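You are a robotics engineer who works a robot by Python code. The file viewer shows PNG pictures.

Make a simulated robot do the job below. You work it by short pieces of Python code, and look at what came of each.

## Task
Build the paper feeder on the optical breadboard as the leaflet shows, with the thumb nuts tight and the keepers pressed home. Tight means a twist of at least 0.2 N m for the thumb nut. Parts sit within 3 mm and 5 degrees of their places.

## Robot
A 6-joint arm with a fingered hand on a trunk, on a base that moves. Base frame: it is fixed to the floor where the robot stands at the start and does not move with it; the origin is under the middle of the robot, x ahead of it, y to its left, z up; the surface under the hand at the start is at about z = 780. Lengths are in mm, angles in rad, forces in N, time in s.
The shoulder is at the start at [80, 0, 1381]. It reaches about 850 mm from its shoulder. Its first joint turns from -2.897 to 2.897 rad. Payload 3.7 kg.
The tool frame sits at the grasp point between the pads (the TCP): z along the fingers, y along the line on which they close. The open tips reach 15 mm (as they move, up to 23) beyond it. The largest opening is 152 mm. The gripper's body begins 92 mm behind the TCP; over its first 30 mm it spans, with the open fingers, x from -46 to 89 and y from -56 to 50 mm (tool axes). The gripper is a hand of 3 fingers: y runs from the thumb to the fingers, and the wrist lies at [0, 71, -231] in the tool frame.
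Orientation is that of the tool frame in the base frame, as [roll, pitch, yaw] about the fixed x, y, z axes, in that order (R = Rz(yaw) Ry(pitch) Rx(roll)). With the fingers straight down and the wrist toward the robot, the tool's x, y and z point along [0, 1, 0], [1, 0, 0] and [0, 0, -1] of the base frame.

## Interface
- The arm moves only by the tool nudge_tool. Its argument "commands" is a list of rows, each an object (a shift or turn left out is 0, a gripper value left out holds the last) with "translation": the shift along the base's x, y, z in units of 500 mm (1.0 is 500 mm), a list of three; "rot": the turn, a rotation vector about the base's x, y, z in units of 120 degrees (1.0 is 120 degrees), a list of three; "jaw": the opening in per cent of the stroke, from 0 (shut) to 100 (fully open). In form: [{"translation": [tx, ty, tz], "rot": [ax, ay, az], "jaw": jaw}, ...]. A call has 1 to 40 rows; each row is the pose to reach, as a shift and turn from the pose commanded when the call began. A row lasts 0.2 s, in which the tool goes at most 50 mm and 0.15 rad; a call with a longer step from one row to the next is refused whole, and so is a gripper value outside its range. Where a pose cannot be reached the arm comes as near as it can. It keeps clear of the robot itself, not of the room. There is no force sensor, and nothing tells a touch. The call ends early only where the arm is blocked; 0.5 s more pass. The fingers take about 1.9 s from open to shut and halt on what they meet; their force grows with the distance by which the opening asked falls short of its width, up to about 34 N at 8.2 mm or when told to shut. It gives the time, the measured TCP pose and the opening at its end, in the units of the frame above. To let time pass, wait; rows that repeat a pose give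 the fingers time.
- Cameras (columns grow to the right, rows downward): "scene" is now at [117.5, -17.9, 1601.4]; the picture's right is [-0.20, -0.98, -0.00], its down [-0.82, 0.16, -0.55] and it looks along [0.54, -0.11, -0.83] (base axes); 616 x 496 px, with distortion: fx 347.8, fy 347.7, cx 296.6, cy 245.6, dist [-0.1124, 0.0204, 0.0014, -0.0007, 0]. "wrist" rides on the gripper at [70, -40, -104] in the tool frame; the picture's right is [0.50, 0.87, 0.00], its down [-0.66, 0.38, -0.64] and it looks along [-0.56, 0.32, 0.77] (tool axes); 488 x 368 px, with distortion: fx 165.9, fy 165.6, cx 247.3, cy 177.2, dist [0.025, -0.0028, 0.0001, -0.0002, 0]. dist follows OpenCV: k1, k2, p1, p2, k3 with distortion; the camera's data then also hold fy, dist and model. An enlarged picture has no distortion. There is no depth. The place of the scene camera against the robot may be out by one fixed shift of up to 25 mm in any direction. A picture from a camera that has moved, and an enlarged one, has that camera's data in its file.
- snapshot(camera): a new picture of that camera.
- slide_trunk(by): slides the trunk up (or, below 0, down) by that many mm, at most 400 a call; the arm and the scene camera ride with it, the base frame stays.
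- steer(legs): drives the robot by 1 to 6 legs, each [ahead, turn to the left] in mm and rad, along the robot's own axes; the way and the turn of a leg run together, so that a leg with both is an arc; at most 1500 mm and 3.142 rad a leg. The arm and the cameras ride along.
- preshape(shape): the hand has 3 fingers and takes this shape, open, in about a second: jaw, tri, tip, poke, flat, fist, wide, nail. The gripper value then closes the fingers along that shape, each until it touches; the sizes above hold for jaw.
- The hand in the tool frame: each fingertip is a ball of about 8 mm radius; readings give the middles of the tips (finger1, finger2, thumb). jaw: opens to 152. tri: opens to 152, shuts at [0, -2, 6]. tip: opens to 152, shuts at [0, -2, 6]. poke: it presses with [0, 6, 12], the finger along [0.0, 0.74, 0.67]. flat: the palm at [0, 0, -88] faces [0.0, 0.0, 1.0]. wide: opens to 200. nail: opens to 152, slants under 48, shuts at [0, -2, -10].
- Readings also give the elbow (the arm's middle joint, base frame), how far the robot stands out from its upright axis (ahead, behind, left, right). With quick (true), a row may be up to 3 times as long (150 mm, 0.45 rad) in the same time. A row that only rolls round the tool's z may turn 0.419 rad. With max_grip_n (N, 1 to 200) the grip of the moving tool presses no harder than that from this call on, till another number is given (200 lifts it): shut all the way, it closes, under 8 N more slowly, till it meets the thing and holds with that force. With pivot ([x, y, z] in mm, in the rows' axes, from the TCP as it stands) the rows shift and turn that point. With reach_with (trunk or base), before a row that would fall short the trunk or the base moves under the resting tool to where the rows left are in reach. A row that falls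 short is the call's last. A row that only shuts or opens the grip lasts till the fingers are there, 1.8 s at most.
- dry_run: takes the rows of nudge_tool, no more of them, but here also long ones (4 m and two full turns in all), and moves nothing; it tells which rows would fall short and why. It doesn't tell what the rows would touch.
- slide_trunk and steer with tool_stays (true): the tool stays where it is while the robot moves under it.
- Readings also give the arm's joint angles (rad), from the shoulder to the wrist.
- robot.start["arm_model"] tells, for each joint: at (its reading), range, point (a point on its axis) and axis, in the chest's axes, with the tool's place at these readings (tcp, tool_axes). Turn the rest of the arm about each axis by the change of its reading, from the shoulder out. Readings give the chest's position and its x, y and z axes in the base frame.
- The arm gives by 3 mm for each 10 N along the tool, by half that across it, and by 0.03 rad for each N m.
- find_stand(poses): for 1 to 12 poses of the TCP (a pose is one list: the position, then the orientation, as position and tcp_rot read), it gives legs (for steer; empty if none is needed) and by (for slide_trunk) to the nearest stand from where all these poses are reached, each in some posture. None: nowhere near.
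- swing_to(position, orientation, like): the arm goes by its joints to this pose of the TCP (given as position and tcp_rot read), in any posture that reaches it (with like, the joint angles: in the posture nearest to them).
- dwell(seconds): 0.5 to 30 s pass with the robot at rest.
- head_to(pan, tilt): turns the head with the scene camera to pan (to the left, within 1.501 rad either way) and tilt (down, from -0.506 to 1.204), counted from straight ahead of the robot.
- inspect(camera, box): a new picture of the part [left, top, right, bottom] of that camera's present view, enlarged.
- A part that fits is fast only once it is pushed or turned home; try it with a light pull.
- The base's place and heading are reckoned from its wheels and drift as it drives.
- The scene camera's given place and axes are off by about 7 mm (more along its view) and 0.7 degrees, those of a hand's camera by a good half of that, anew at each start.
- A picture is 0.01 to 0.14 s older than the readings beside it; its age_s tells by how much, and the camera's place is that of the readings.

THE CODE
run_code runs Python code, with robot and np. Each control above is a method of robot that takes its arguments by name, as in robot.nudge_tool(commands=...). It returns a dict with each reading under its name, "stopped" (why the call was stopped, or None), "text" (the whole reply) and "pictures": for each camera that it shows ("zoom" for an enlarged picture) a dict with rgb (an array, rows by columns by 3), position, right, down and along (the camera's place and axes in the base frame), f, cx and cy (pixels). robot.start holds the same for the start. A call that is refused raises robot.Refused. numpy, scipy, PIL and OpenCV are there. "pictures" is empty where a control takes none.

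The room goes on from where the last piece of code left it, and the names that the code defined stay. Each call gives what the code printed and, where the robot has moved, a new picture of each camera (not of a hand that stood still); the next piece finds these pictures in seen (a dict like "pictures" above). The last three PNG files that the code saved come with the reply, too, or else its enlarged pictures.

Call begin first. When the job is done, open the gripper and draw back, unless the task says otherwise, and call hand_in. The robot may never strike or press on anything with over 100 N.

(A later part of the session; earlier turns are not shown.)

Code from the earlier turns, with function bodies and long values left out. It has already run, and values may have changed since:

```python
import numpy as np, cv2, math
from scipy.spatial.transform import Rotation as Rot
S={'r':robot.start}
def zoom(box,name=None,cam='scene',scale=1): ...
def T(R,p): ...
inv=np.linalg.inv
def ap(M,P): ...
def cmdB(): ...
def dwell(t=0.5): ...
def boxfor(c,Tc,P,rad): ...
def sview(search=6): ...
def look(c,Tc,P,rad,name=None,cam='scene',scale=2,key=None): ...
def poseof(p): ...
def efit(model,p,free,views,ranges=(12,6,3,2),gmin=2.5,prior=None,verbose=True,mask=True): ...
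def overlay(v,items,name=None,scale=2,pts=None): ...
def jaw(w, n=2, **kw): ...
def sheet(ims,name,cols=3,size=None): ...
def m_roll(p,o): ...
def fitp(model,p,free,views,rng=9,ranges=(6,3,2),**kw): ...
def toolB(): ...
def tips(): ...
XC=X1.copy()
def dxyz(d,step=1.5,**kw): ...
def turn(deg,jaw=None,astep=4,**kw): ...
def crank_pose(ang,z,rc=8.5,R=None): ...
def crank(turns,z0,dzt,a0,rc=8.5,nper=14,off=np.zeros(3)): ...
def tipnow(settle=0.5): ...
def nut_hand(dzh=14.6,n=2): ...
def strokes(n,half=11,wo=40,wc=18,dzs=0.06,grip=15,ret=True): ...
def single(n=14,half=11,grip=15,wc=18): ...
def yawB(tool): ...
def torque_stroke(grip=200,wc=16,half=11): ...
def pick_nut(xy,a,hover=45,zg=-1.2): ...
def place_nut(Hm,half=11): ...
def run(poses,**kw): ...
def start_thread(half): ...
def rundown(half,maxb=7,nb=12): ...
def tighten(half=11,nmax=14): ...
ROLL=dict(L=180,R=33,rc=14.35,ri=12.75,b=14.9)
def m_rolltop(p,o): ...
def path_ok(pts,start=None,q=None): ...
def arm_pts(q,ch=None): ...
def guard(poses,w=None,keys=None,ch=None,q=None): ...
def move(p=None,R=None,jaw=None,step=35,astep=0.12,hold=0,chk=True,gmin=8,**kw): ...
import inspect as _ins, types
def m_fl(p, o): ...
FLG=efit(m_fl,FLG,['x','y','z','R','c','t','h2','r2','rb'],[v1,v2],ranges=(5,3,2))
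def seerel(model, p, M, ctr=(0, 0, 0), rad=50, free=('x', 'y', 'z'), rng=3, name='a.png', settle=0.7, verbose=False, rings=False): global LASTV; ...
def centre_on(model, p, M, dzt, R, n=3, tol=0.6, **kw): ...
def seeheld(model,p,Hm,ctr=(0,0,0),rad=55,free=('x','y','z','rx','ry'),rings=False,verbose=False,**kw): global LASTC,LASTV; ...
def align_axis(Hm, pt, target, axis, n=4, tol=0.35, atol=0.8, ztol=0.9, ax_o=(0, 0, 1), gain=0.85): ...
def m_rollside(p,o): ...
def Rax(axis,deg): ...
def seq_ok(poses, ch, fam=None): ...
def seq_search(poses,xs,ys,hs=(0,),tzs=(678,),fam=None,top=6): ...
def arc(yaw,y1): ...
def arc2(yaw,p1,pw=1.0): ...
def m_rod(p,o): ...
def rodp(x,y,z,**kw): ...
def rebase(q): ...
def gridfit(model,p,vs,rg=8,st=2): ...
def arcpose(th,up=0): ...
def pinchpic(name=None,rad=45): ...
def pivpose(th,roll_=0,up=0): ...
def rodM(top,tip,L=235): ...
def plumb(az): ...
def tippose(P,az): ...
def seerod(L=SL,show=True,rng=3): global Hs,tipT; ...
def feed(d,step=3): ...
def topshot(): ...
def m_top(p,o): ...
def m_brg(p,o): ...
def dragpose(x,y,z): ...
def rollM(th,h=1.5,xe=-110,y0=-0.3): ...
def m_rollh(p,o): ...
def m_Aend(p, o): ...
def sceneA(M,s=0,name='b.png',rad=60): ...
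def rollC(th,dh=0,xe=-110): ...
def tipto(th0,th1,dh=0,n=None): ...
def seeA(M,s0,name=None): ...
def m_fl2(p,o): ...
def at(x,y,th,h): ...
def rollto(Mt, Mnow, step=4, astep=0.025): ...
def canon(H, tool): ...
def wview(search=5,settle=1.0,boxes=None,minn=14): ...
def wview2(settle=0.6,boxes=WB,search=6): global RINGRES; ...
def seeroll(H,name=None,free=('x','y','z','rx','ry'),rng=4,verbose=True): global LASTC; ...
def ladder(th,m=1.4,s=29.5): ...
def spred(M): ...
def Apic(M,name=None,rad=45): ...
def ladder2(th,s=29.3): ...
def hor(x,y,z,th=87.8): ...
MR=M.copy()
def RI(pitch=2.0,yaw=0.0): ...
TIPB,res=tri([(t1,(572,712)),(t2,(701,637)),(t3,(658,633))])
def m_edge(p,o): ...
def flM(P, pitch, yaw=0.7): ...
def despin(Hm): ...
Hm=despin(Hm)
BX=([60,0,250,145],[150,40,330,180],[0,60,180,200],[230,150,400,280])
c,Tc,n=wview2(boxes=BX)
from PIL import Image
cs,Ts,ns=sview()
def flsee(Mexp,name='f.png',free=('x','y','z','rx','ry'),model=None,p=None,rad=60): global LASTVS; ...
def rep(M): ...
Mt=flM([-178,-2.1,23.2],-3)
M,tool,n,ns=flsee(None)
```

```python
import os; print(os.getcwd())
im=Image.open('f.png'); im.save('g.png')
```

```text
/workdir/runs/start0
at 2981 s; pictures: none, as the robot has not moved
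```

View /workdir/runs/start0/f.png

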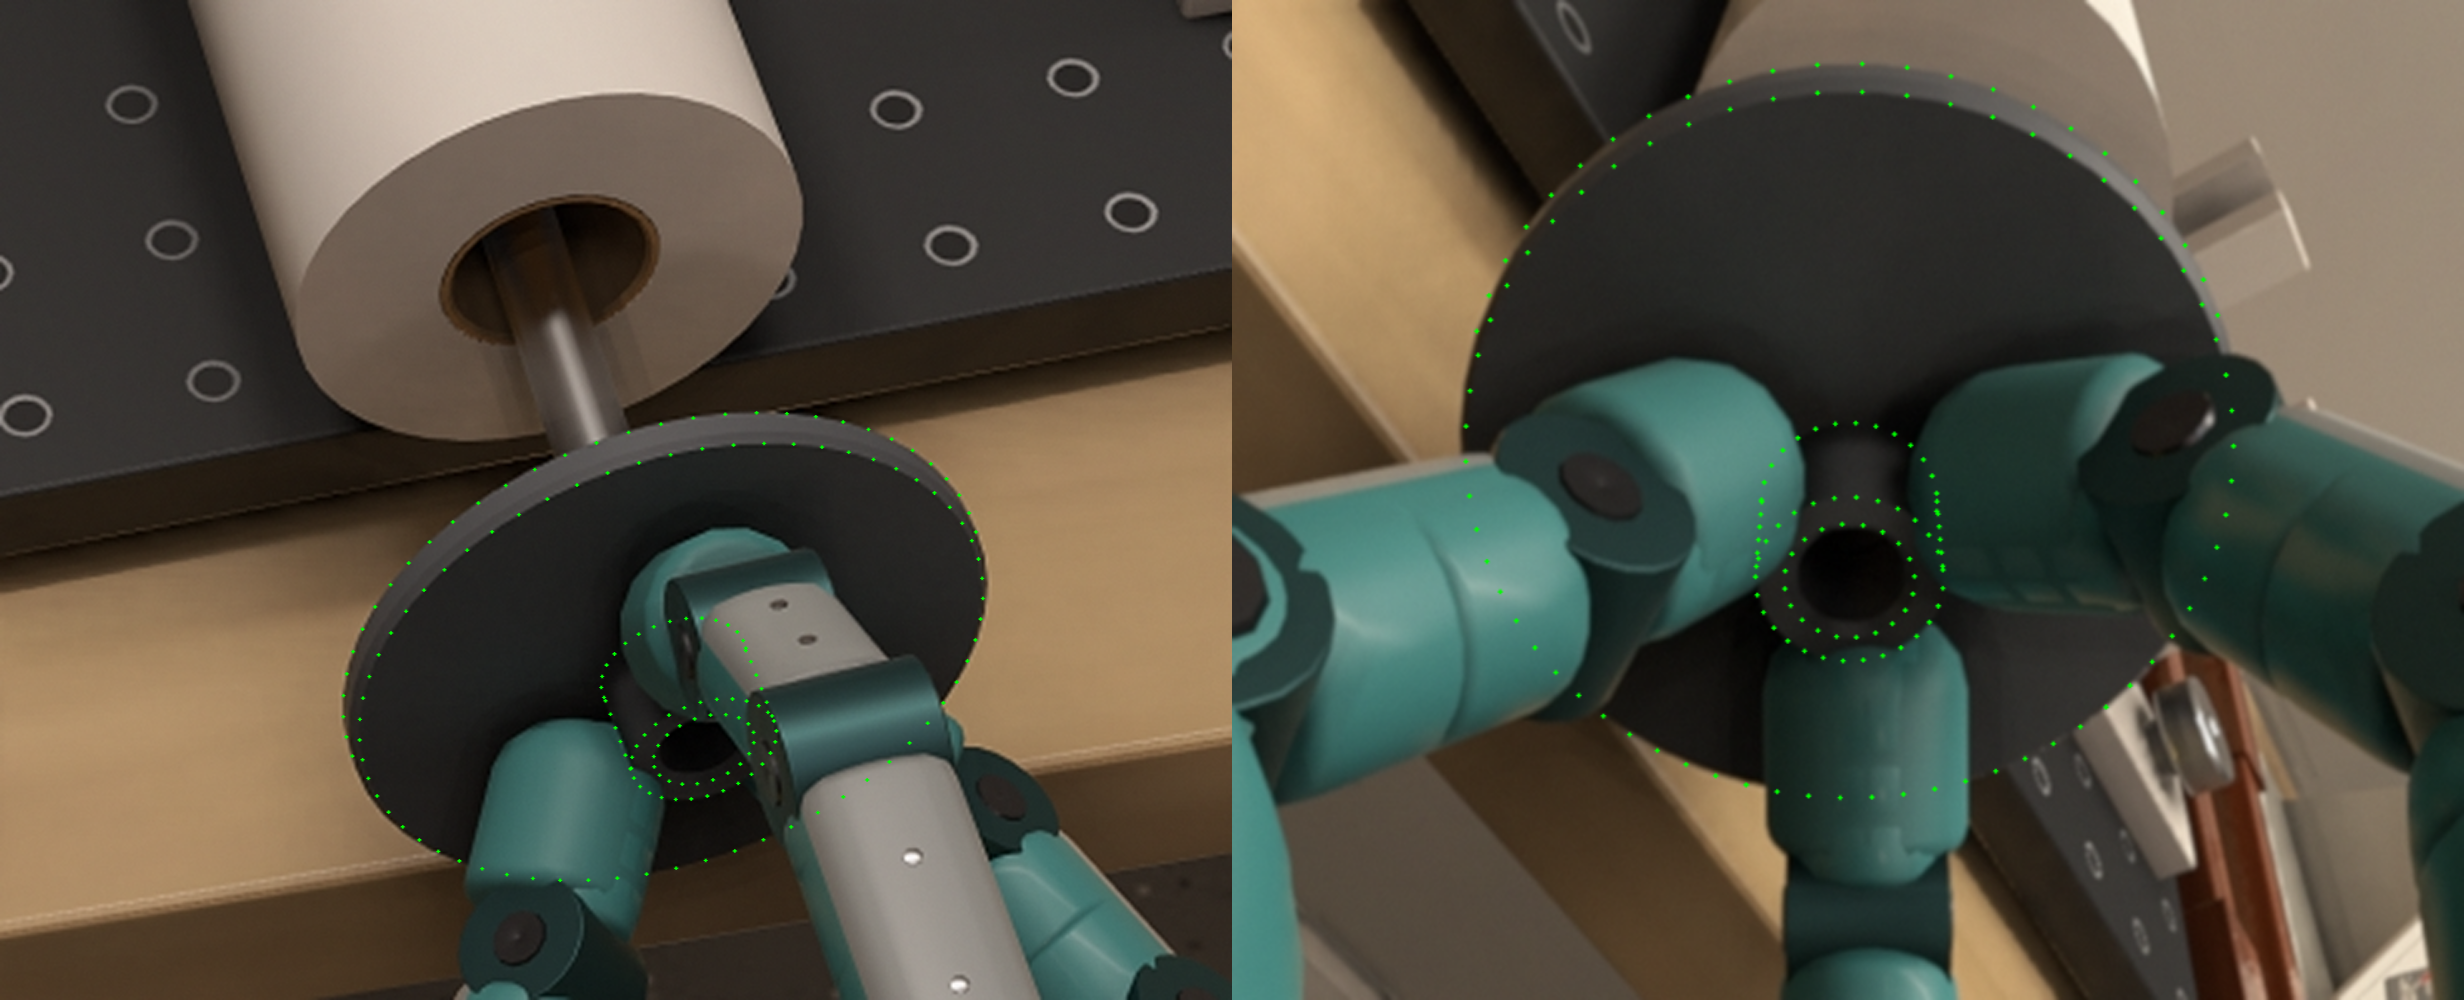

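```python
def flsee(Mexp=None,name='f.png',free=('x','y','z','rx','ry'),model=None,p=None,rad=60):
    global Hm,LASTVS
    model=model or m_fl; p=p or FLG
    c,Tc,n=wview2(boxes=BX); tool=Tc@inv(XC)
    M0=tool@Hm
    vw=look(c,Tc,M0[:3,3],rad,None,'wrist')
    cs,Ts,ns=sview(); vs=look(cs,Ts,M0[:3,3]+[25,0,0],rad+15,None)
    q=dict(p,M=M0,x=0,y=0,z=0,yaw=0,rx=0,ry=0)
    q=efit(model,q,list(free),[vw,vs],ranges=(4,3,2),verbose=True)
    M=poseof(q); Hm=despin(inv(tool)@M); M=tool@Hm
    if name: sheet([overlay(vs,[(model,q)],scale=1.5),overlay(vw,[(model,q)],scale=1.5)],name,cols=2)
    LASTVS=vs
    return M,tool,n,ns
def flto(P,pitch,M,yaw=0.7,step=1.0):
    Mt=flM(P,pitch,yaw); R=Rot.align_vectors([Mt[:3,2]],[M[:3,2]])[0].as_matrix()@M[:3,:3]
    Mt=T(R,np.array(P,float)-R@np.array([0,0,-25.])); rollto(Mt,M,step=step,astep=0.012); return Mt
e=ap(M,[0,0,-25.])
dxyz(np.array([-173.3,-2.1,22.4])-e,step=1.0)
M,tool,n,ns=flsee(); rep(M); print(n,ns,toolB()[:3,3],cmdB()[0],tool[:3,3])
```

```text
fit n [69, 96] med 0.19 x=-0.25(0.04) y=0.39(0.04) z=0.03(0.06) rx=1.48(0.11) ry=1.05(0.08)
hub end [-174.37   -2.     21.61] pitch -3.12 yaw 1.90
32 95 [-212.855   -4.394   24.759] [-213.141   -3.359   24.572] [-212.629   -5.058   24.562]
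at 2983 s; pictures: scene, wrist, f.png
```

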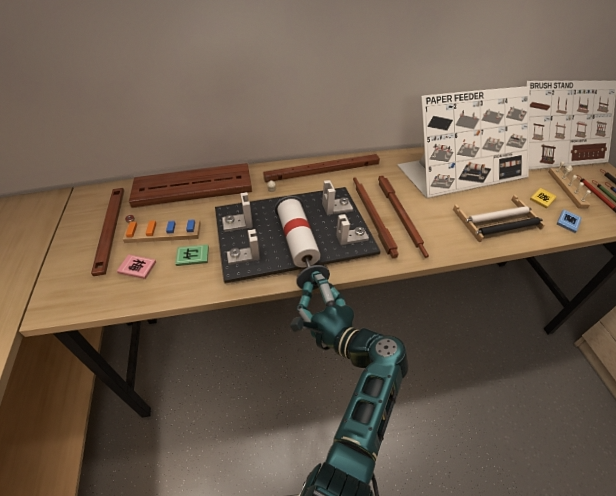

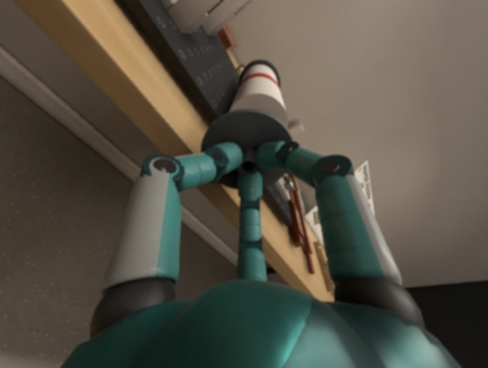

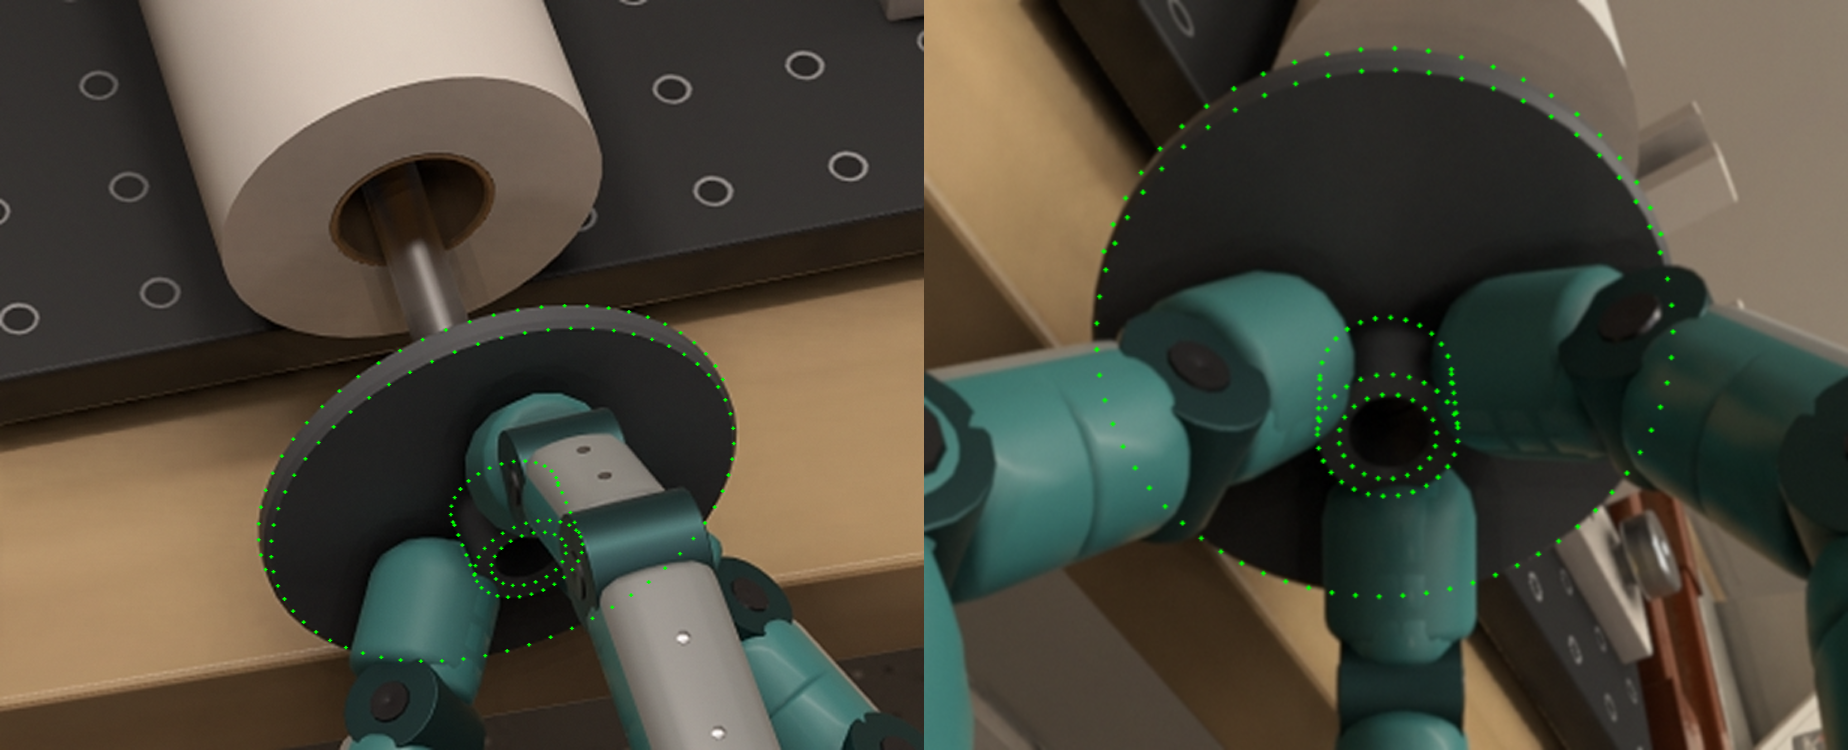

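```python
e=ap(M,[0,0,-25.])
dxyz(np.array([-172,-2.1,22.3])-e,step=0.8)
dxyz([5,0,-0.3],step=0.6)
M,tool,n,ns=flsee(); rep(M); print(n,ns,toolB()[:3,3],cmdB()[0],tool[:3,3])
Image.fromarray(Apic(MR)).save('a.png')
```

```text
fit n [73, 101] med 0.18 x=0.14(0.04) y=-0.23(0.04) z=0.03(0.07) rx=-1.27(0.11) ry=-0.68(0.11)
hub end [-167.69   -2.35   22.26] pitch -1.91 yaw 1.15
34 95 [-207.1     -4.31    24.159] [-205.768   -3.457   24.964] [-205.961   -4.948   24.458]
at 2988 s; pictures: scene, wrist, f.png, a.png
```

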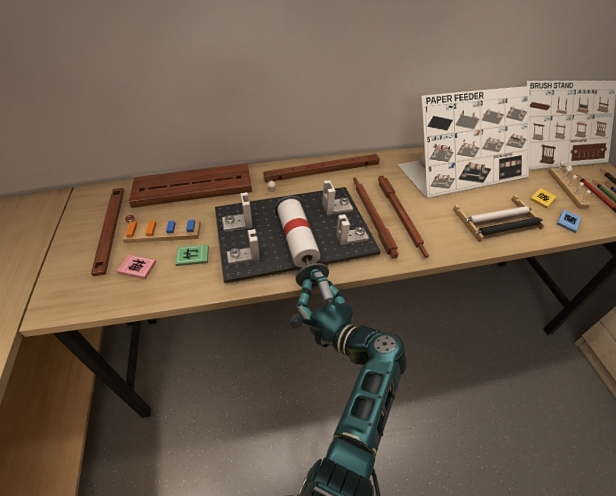

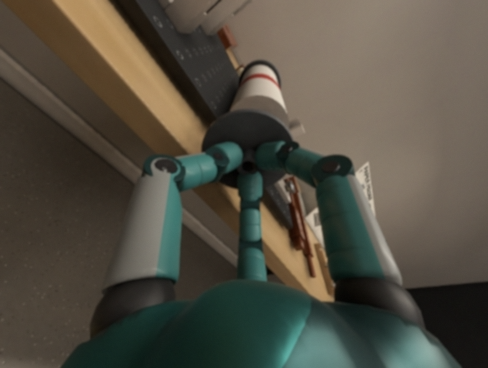

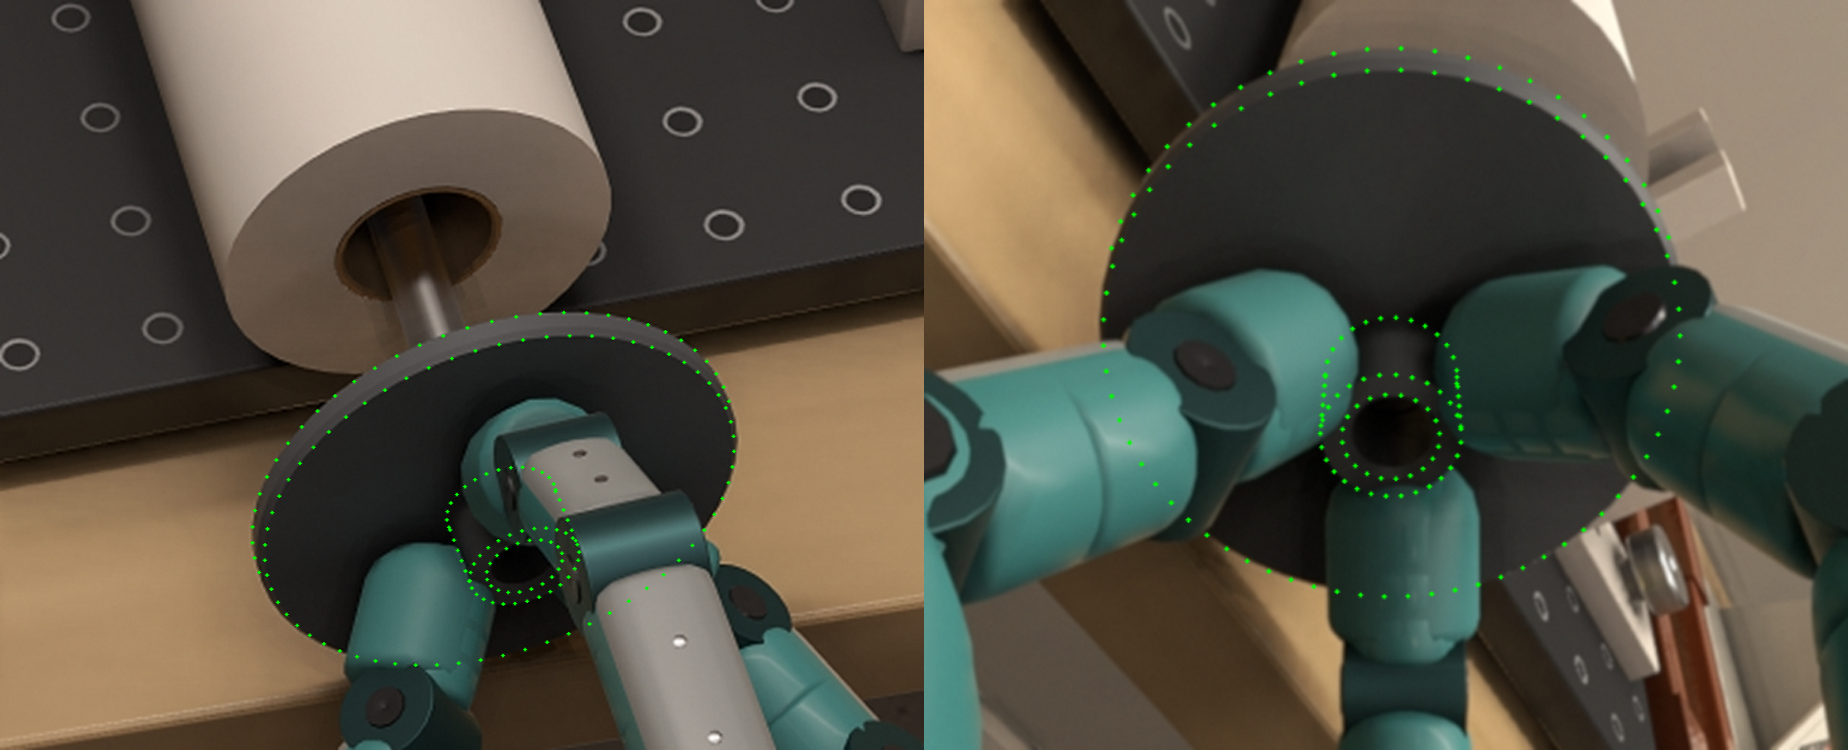

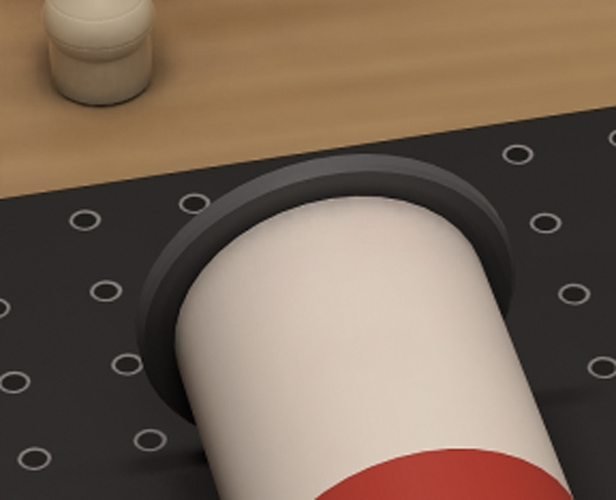

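```python
cs,Ts,ns=sview(); BOXC=boxfor(cs,Ts,MR[:3,3]+[-5,0,0],32)
def corepic(): return zoom(BOXC,None,'scene')['rgb']
ims=[corepic()]
Mt=flto([-166.2,-2.1,23.0],-1.2,M,yaw=0.7,step=0.5); dwell(0.5); ims.append(corepic())
Mt=flto([-165.2,-2.1,25.5],0.0,Mt,yaw=0.7,step=0.6)
M,tool,n,ns=flsee(); rep(M); print(n,ns,toolB()[:3,3],cmdB()[0],tool[:3,3]); ims.append(corepic())
sheet(ims,'a.png',cols=3)
```

```text
fit n [74, 92] med 0.17 x=-0.56(0.04) y=0.17(0.03) z=-0.11(0.06) rx=0.54(0.11) ry=2.90(0.09)
hub end [-164.4    -2.42   23.67] pitch -3.06 yaw -0.33
35 95 [-204.562   -3.713   26.059] [-203.355   -2.909   26.935] [-202.819   -4.127   26.561]
at 2991 s; pictures: scene, wrist, f.png, a.png
```

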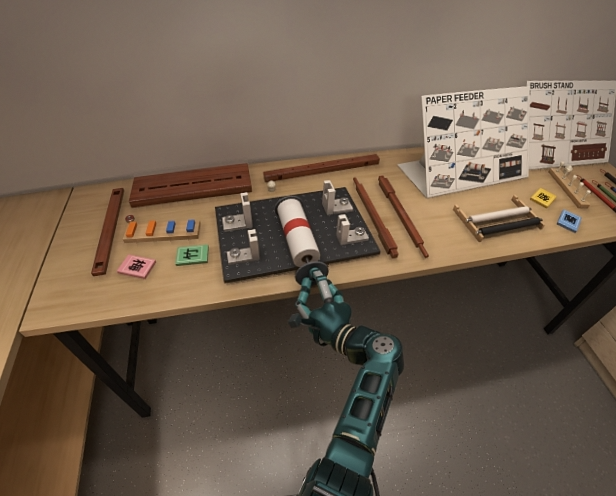

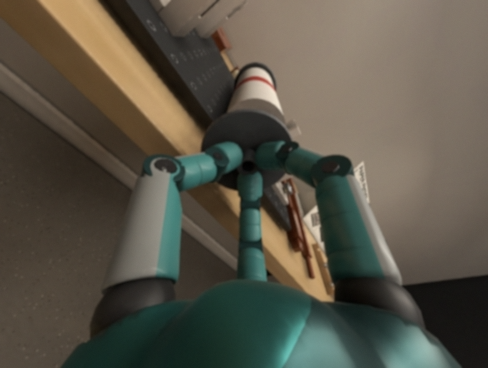

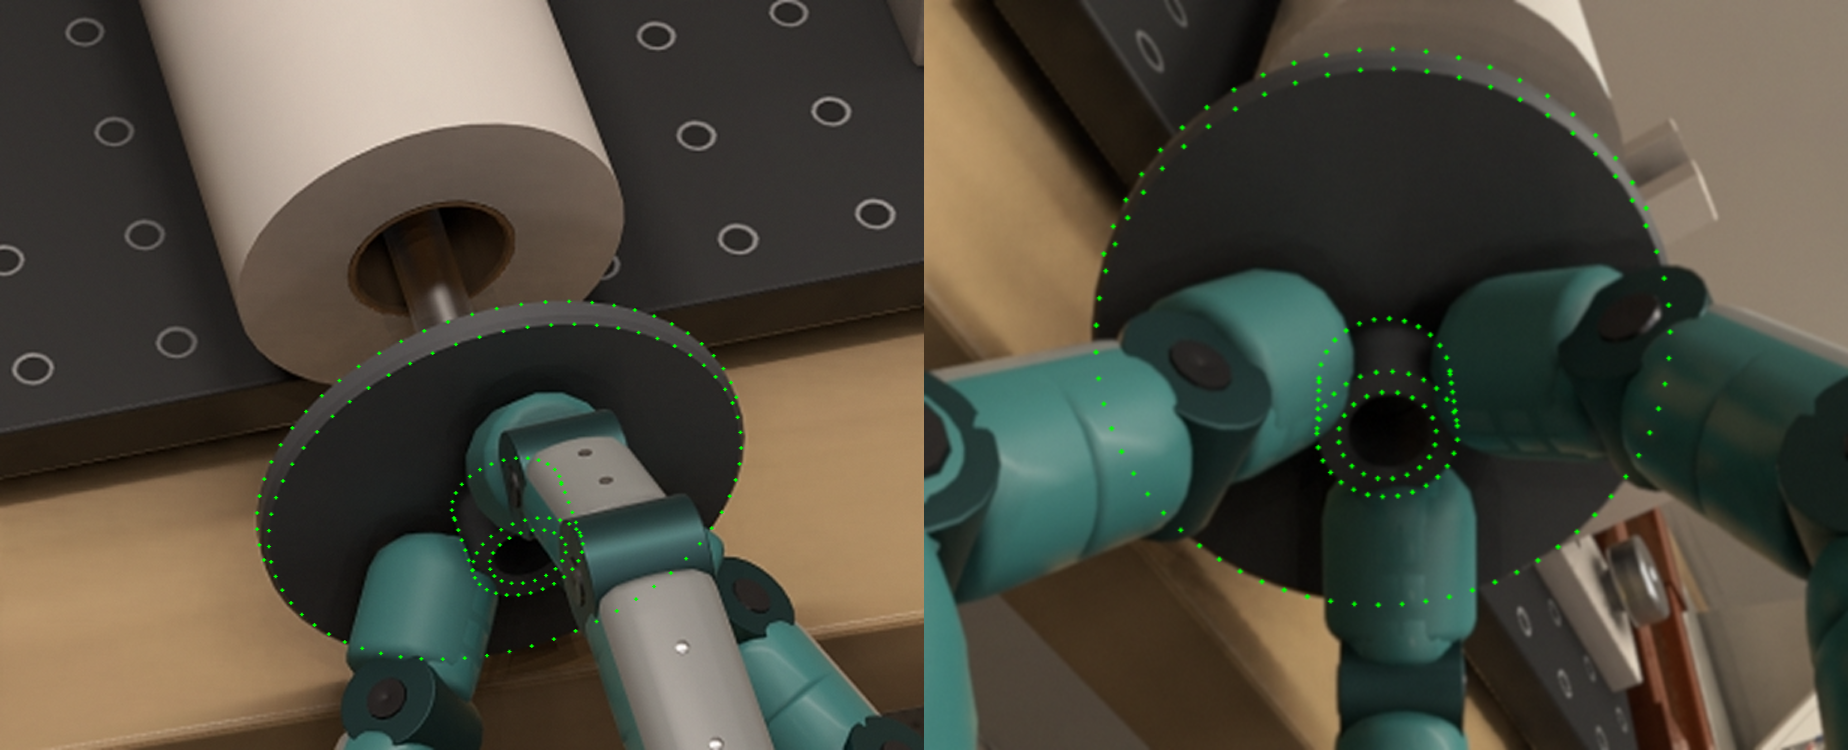

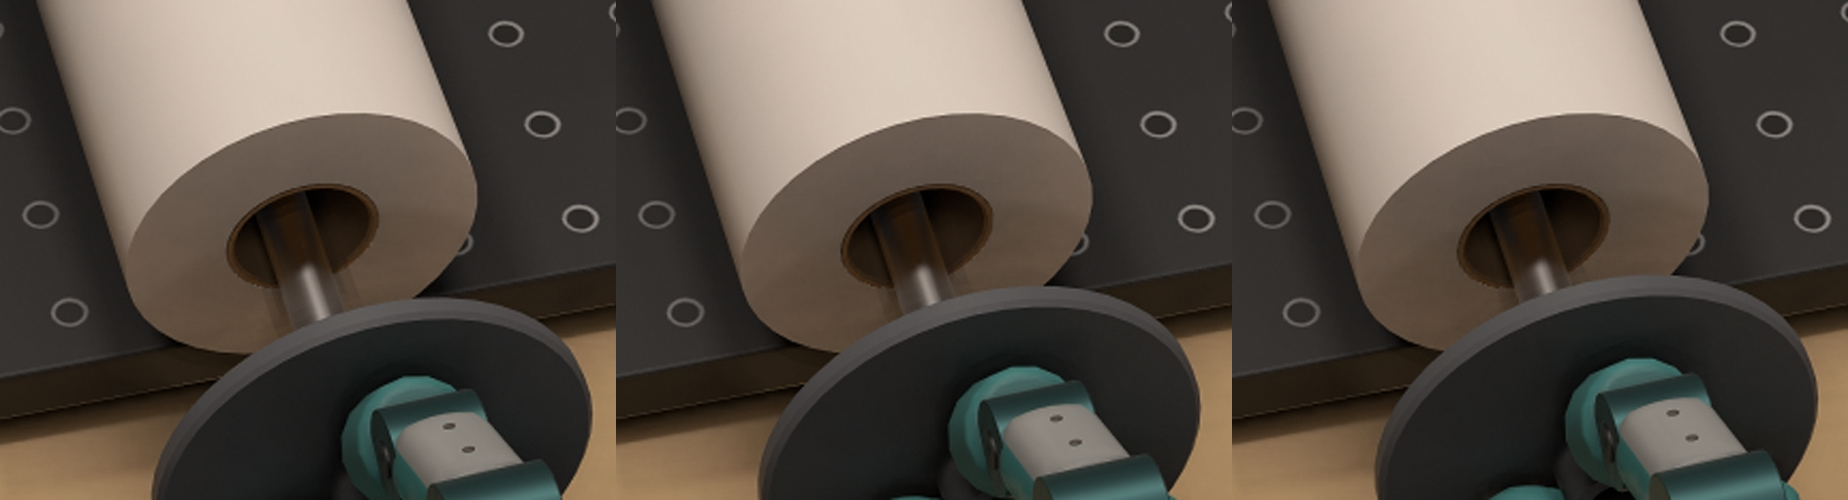

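```python
print(S['r']['width'],tips())
jaw(11,n=2,max_grip_n=16)
M,tool,n,ns=flsee(name=None); rep(M); print(S['r']['width'],tips()); ims=[corepic()]
Mt=flto([-164.0,-2.1,27],0.5,M,yaw=0.7,step=0.6)
M,tool,n,ns=flsee(); rep(M); print(n,ns,toolB()[:3,3],cmdB()[0],tool[:3,3]); ims.append(corepic())
ims.append(Apic(MR))
sheet(ims,'a.png',cols=3); print(Hm)
```

```text
22.5 w 22.5 r [13.8 14.  16.2] z [3.4 3.8 4.2]
fit n [71, 94] med 0.17 x=0.16(0.04) y=-0.23(0.03) z=0.60(0.07) rx=-0.96(0.11) ry=-0.47(0.10)
hub end [-164.82   -2.81   24.4 ] pitch -2.16 yaw -0.93
23.3 w 23.3 r [13.6 13.7 16.2] z [3.1 3.  4.2]
fit n [71, 95] med 0.19 x=0.03(0.04) y=0.01(0.03) z=0.01(0.05) rx=0.04(0.10) ry=-0.01(0.07)
hub end [-163.83   -1.54   27.47] pitch 0.43 yaw 0.95
30 95 [-201.832   -3.694   26.859] [-202.59    -3.298   27.738] [-201.662   -4.136   27.932]
[[ 0.999  0.     0.051 -0.322]
 [ 0.001 -1.    -0.026 -1.745]
 [ 0.051  0.026 -0.998 12.917]
 [ 0.     0.     0.     1.   ]]
at 2995 s; pictures: scene, wrist, f.png, a.png
```

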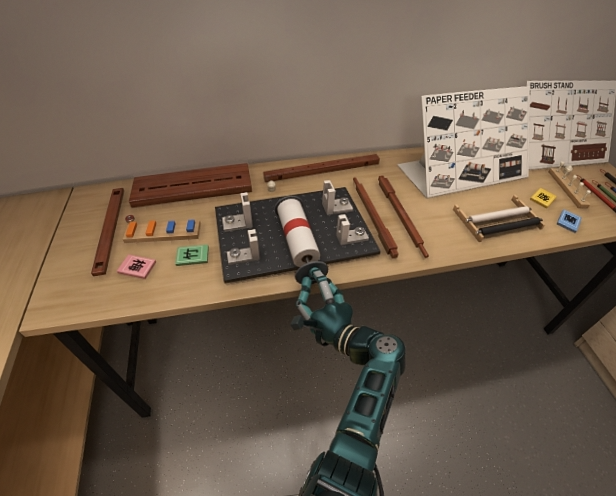

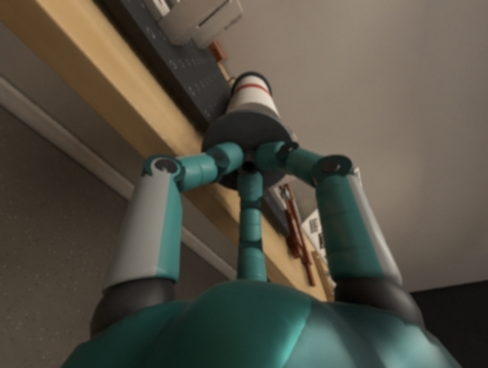

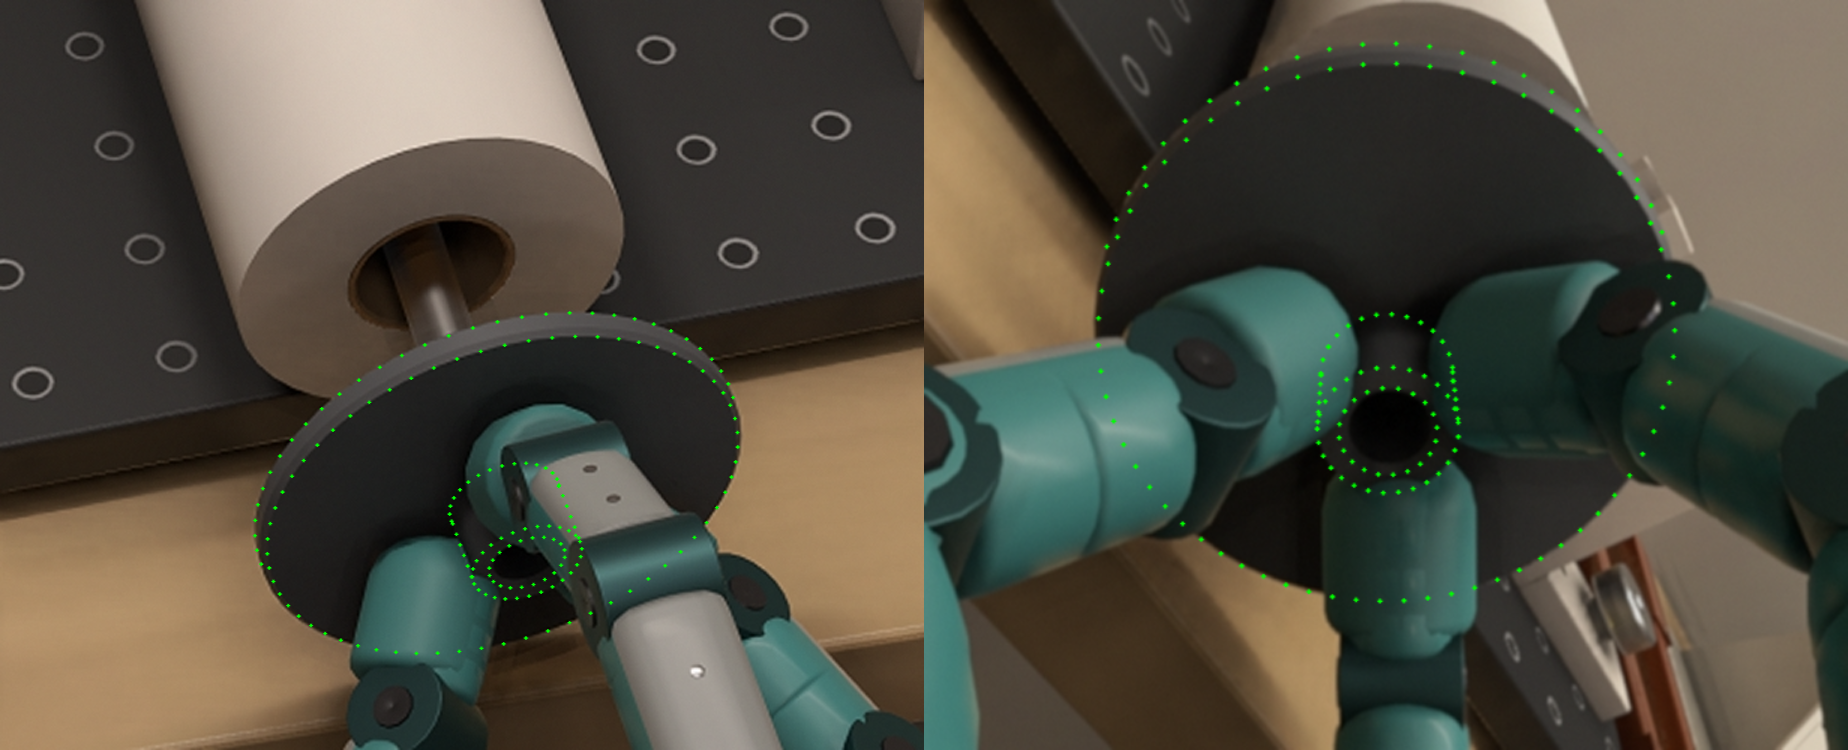

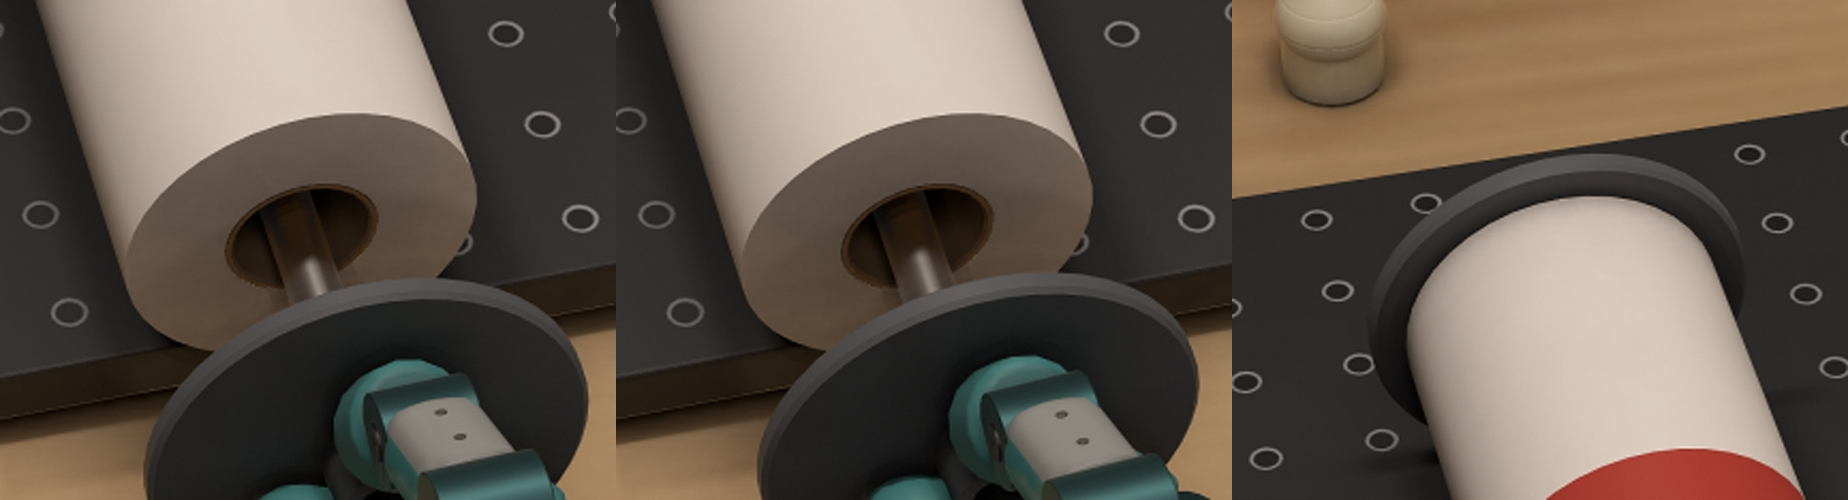

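```python
def coreP(x): return MR[:3,3]+MR[:3,2]*(x-MR[0,3])/MR[0,2]
Mt=flto(coreP(-162),1.83,M,yaw=0.75,step=0.8)
M,tool,n,ns=flsee(name=None); rep(M); ims=[corepic()]
Mt=flto(coreP(-155),1.83,M,yaw=0.75,step=1.0)
M,tool,n,ns=flsee(name=None); rep(M); ims+=[corepic()]
Mt=flto(coreP(-147.5),1.83,M,yaw=0.75,step=1.0)
M,tool,n,ns=flsee(); rep(M); print(coreP(-147.5))
ims.append(Apic(MR))
sheet(ims,'a.png',cols=3); print(Hm)
```

```text
fit n [72, 96] med 0.21 x=0.01(0.04) y=0.03(0.03) z=-0.16(0.04) rx=0.91(0.09) ry=0.06(0.06)
hub end [-161.91   -2.69   31.44] pitch 1.38 yaw 1.66
fit n [68, 95] med 0.15 x=-0.02(0.04) y=-0.06(0.03) z=-0.05(0.04) rx=-0.31(0.08) ry=-0.39(0.06)
hub end [-155.22   -0.56   32.12] pitch 2.24 yaw 0.60
fit n [69, 93] med 0.15 x=-0.02(0.04) y=0.03(0.03) z=-0.04(0.04) rx=0.32(0.08) ry=-0.01(0.06)
hub end [-147.82   -2.24   33.13] pitch 2.09 yaw 0.88
[-147.5     -1.769   32.534]
[[ 0.999  0.     0.045 -0.358]
 [ 0.    -1.    -0.01  -1.743]
 [ 0.045  0.01  -0.999 13.164]
 [ 0.     0.     0.     1.   ]]
at 3003 s; pictures: scene, wrist, f.png, a.png
```

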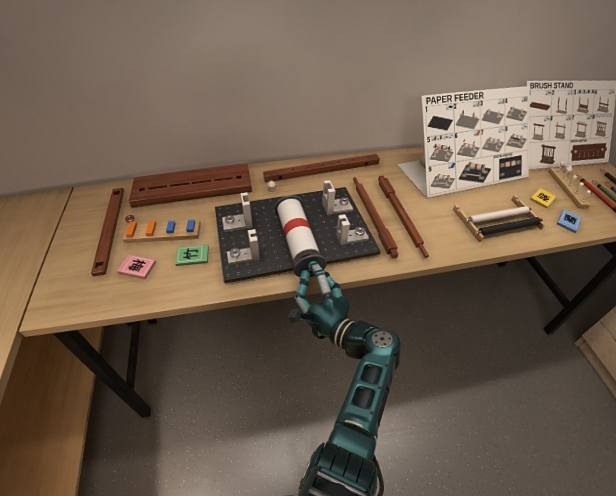

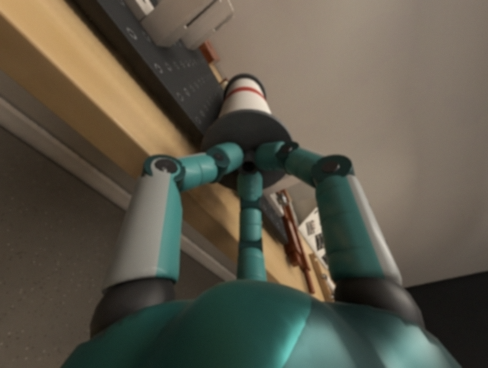

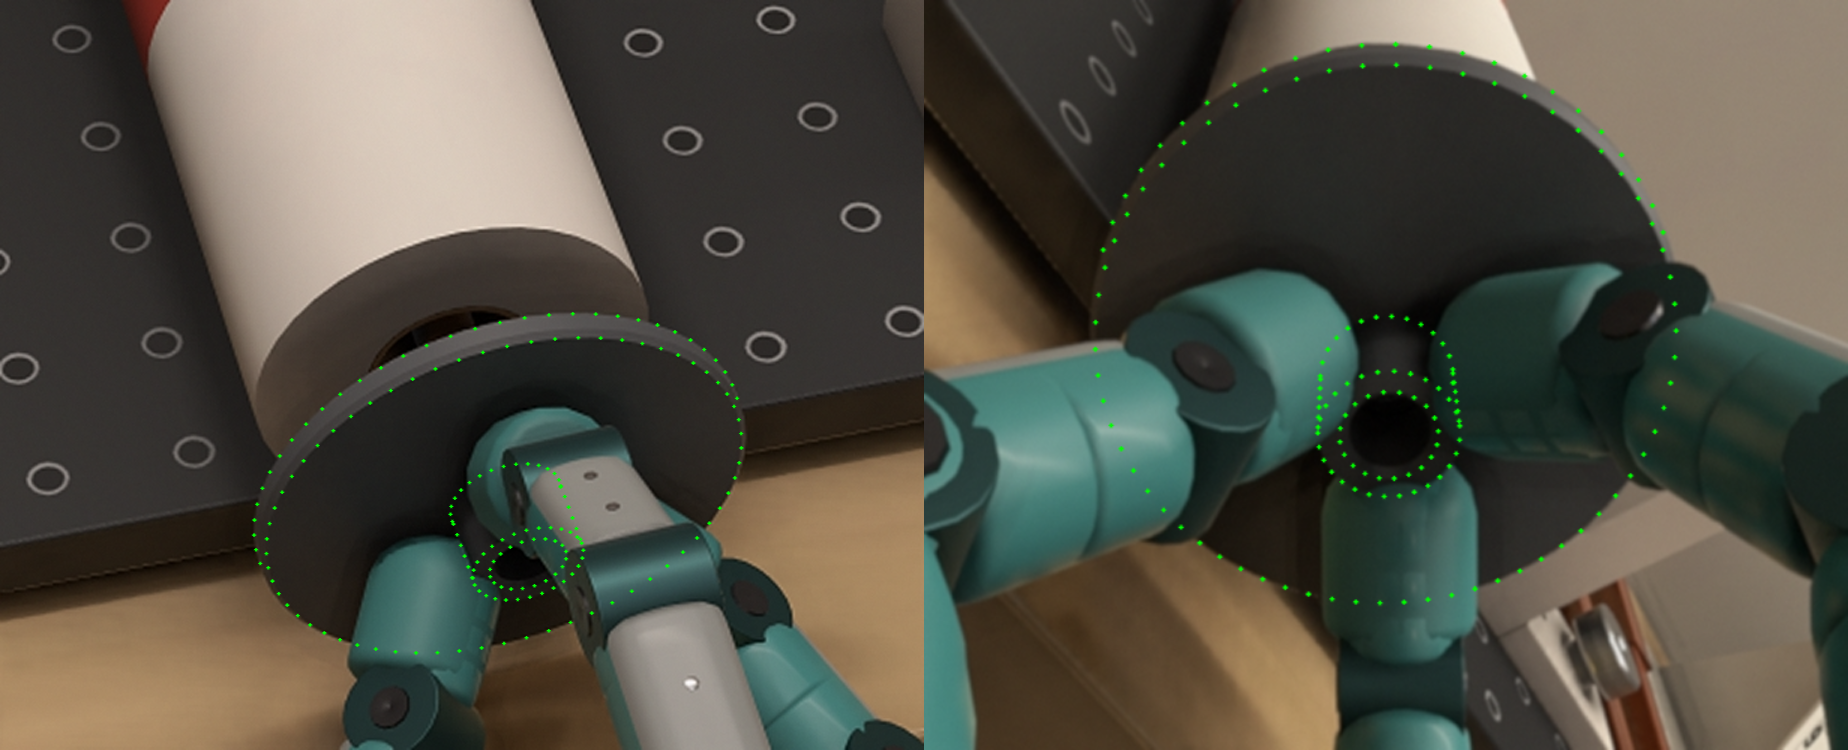

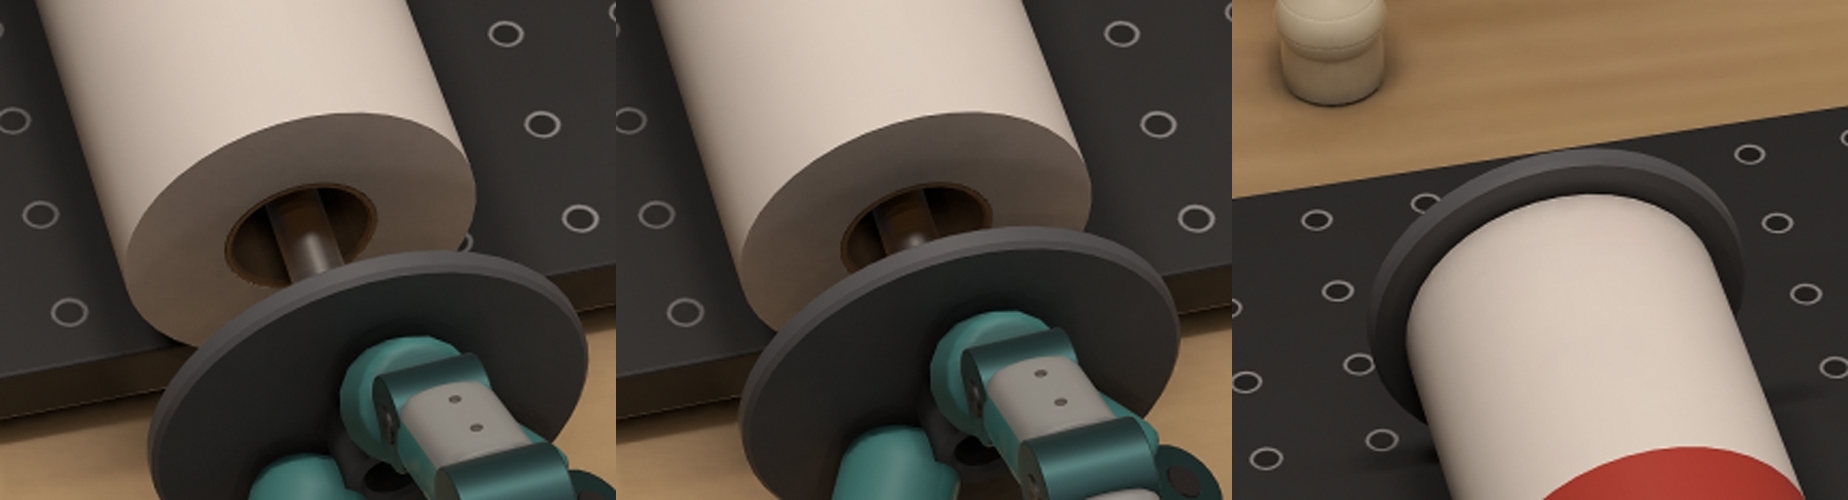

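```python
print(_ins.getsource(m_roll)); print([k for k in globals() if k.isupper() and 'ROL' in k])
def rollsee(Mr,name=None,free=('y','z','rx')):
    cs,Ts,ns=sview(); v=look(cs,Ts,ap(Mr,[0,0,90]),125,None)
    q=dict(ROLL,M=Mr,x=0,y=0,z=0,yaw=0,rx=0,ry=0)
    q=fitp(m_rollside,q,list(free),[v],rng=4,verbose=False)
    if name: overlay(v,[(m_rollside,q)],name,scale=2)
    print('roll',' '.join('%s %.2f'%(k,q[k]) for k in free)); return poseof(q)
print(ROLL)
Mr=rollsee(MR,'r.png')
```

```text
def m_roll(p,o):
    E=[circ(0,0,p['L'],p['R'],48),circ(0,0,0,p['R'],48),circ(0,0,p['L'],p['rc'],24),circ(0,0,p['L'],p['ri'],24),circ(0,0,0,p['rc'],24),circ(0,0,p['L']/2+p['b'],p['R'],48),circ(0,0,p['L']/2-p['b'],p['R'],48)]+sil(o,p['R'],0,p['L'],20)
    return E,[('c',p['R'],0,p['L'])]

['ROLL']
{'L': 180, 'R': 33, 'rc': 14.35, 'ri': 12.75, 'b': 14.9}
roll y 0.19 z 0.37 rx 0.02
at 3003 s; pictures: r.png
```

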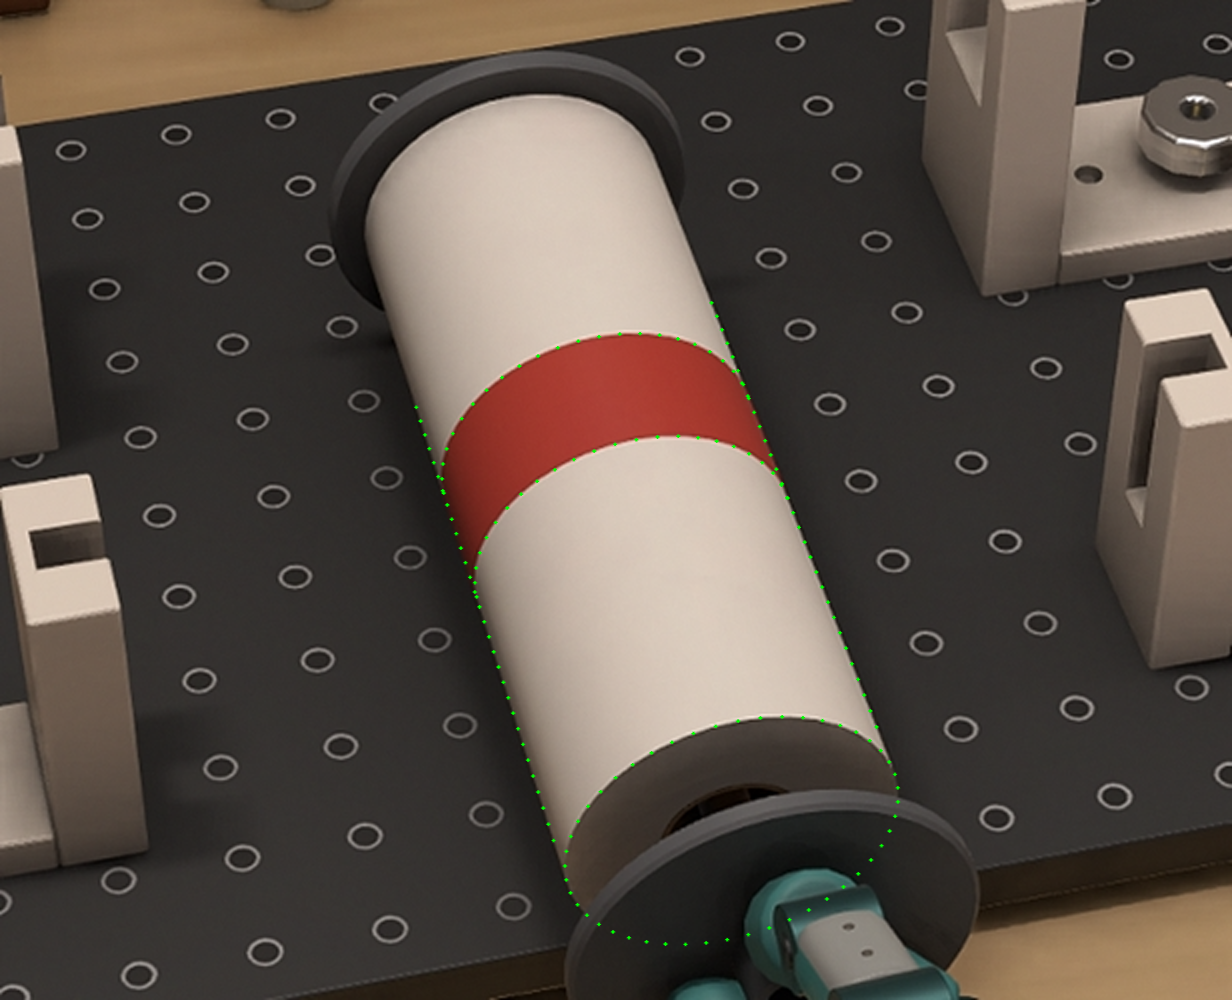

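```python
Mt=flto(coreP(-144)+[0,0.15,0.1],1.9,M,yaw=0.75,step=0.7)
M,tool,n,ns=flsee(name=None); rep(M)
Mt=flto(coreP(-138)+[0,0.15,0.0],1.9,M,yaw=0.75,step=0.7)
M,tool,n,ns=flsee(); rep(M); print(coreP(-138))
Mr=rollsee(MR,'r.png')
```

```text
fit n [70, 94] med 0.19 x=0.02(0.04) y=0.03(0.03) z=0.22(0.04) rx=-0.27(0.08) ry=0.23(0.06)
hub end [-143.84   -1.03   33.11] pitch 2.03 yaw 0.52
fit n [66, 96] med 0.16 x=0.07(0.04) y=-0.06(0.04) z=0.01(0.05) rx=-0.09(0.10) ry=-0.68(0.08)
hub end [-137.88   -1.8    32.68] pitch 2.16 yaw 0.78
[-138.      -1.648   32.836]
roll y 0.30 z -0.23 rx -0.01
at 3008 s; pictures: scene, wrist, f.png, r.png
```

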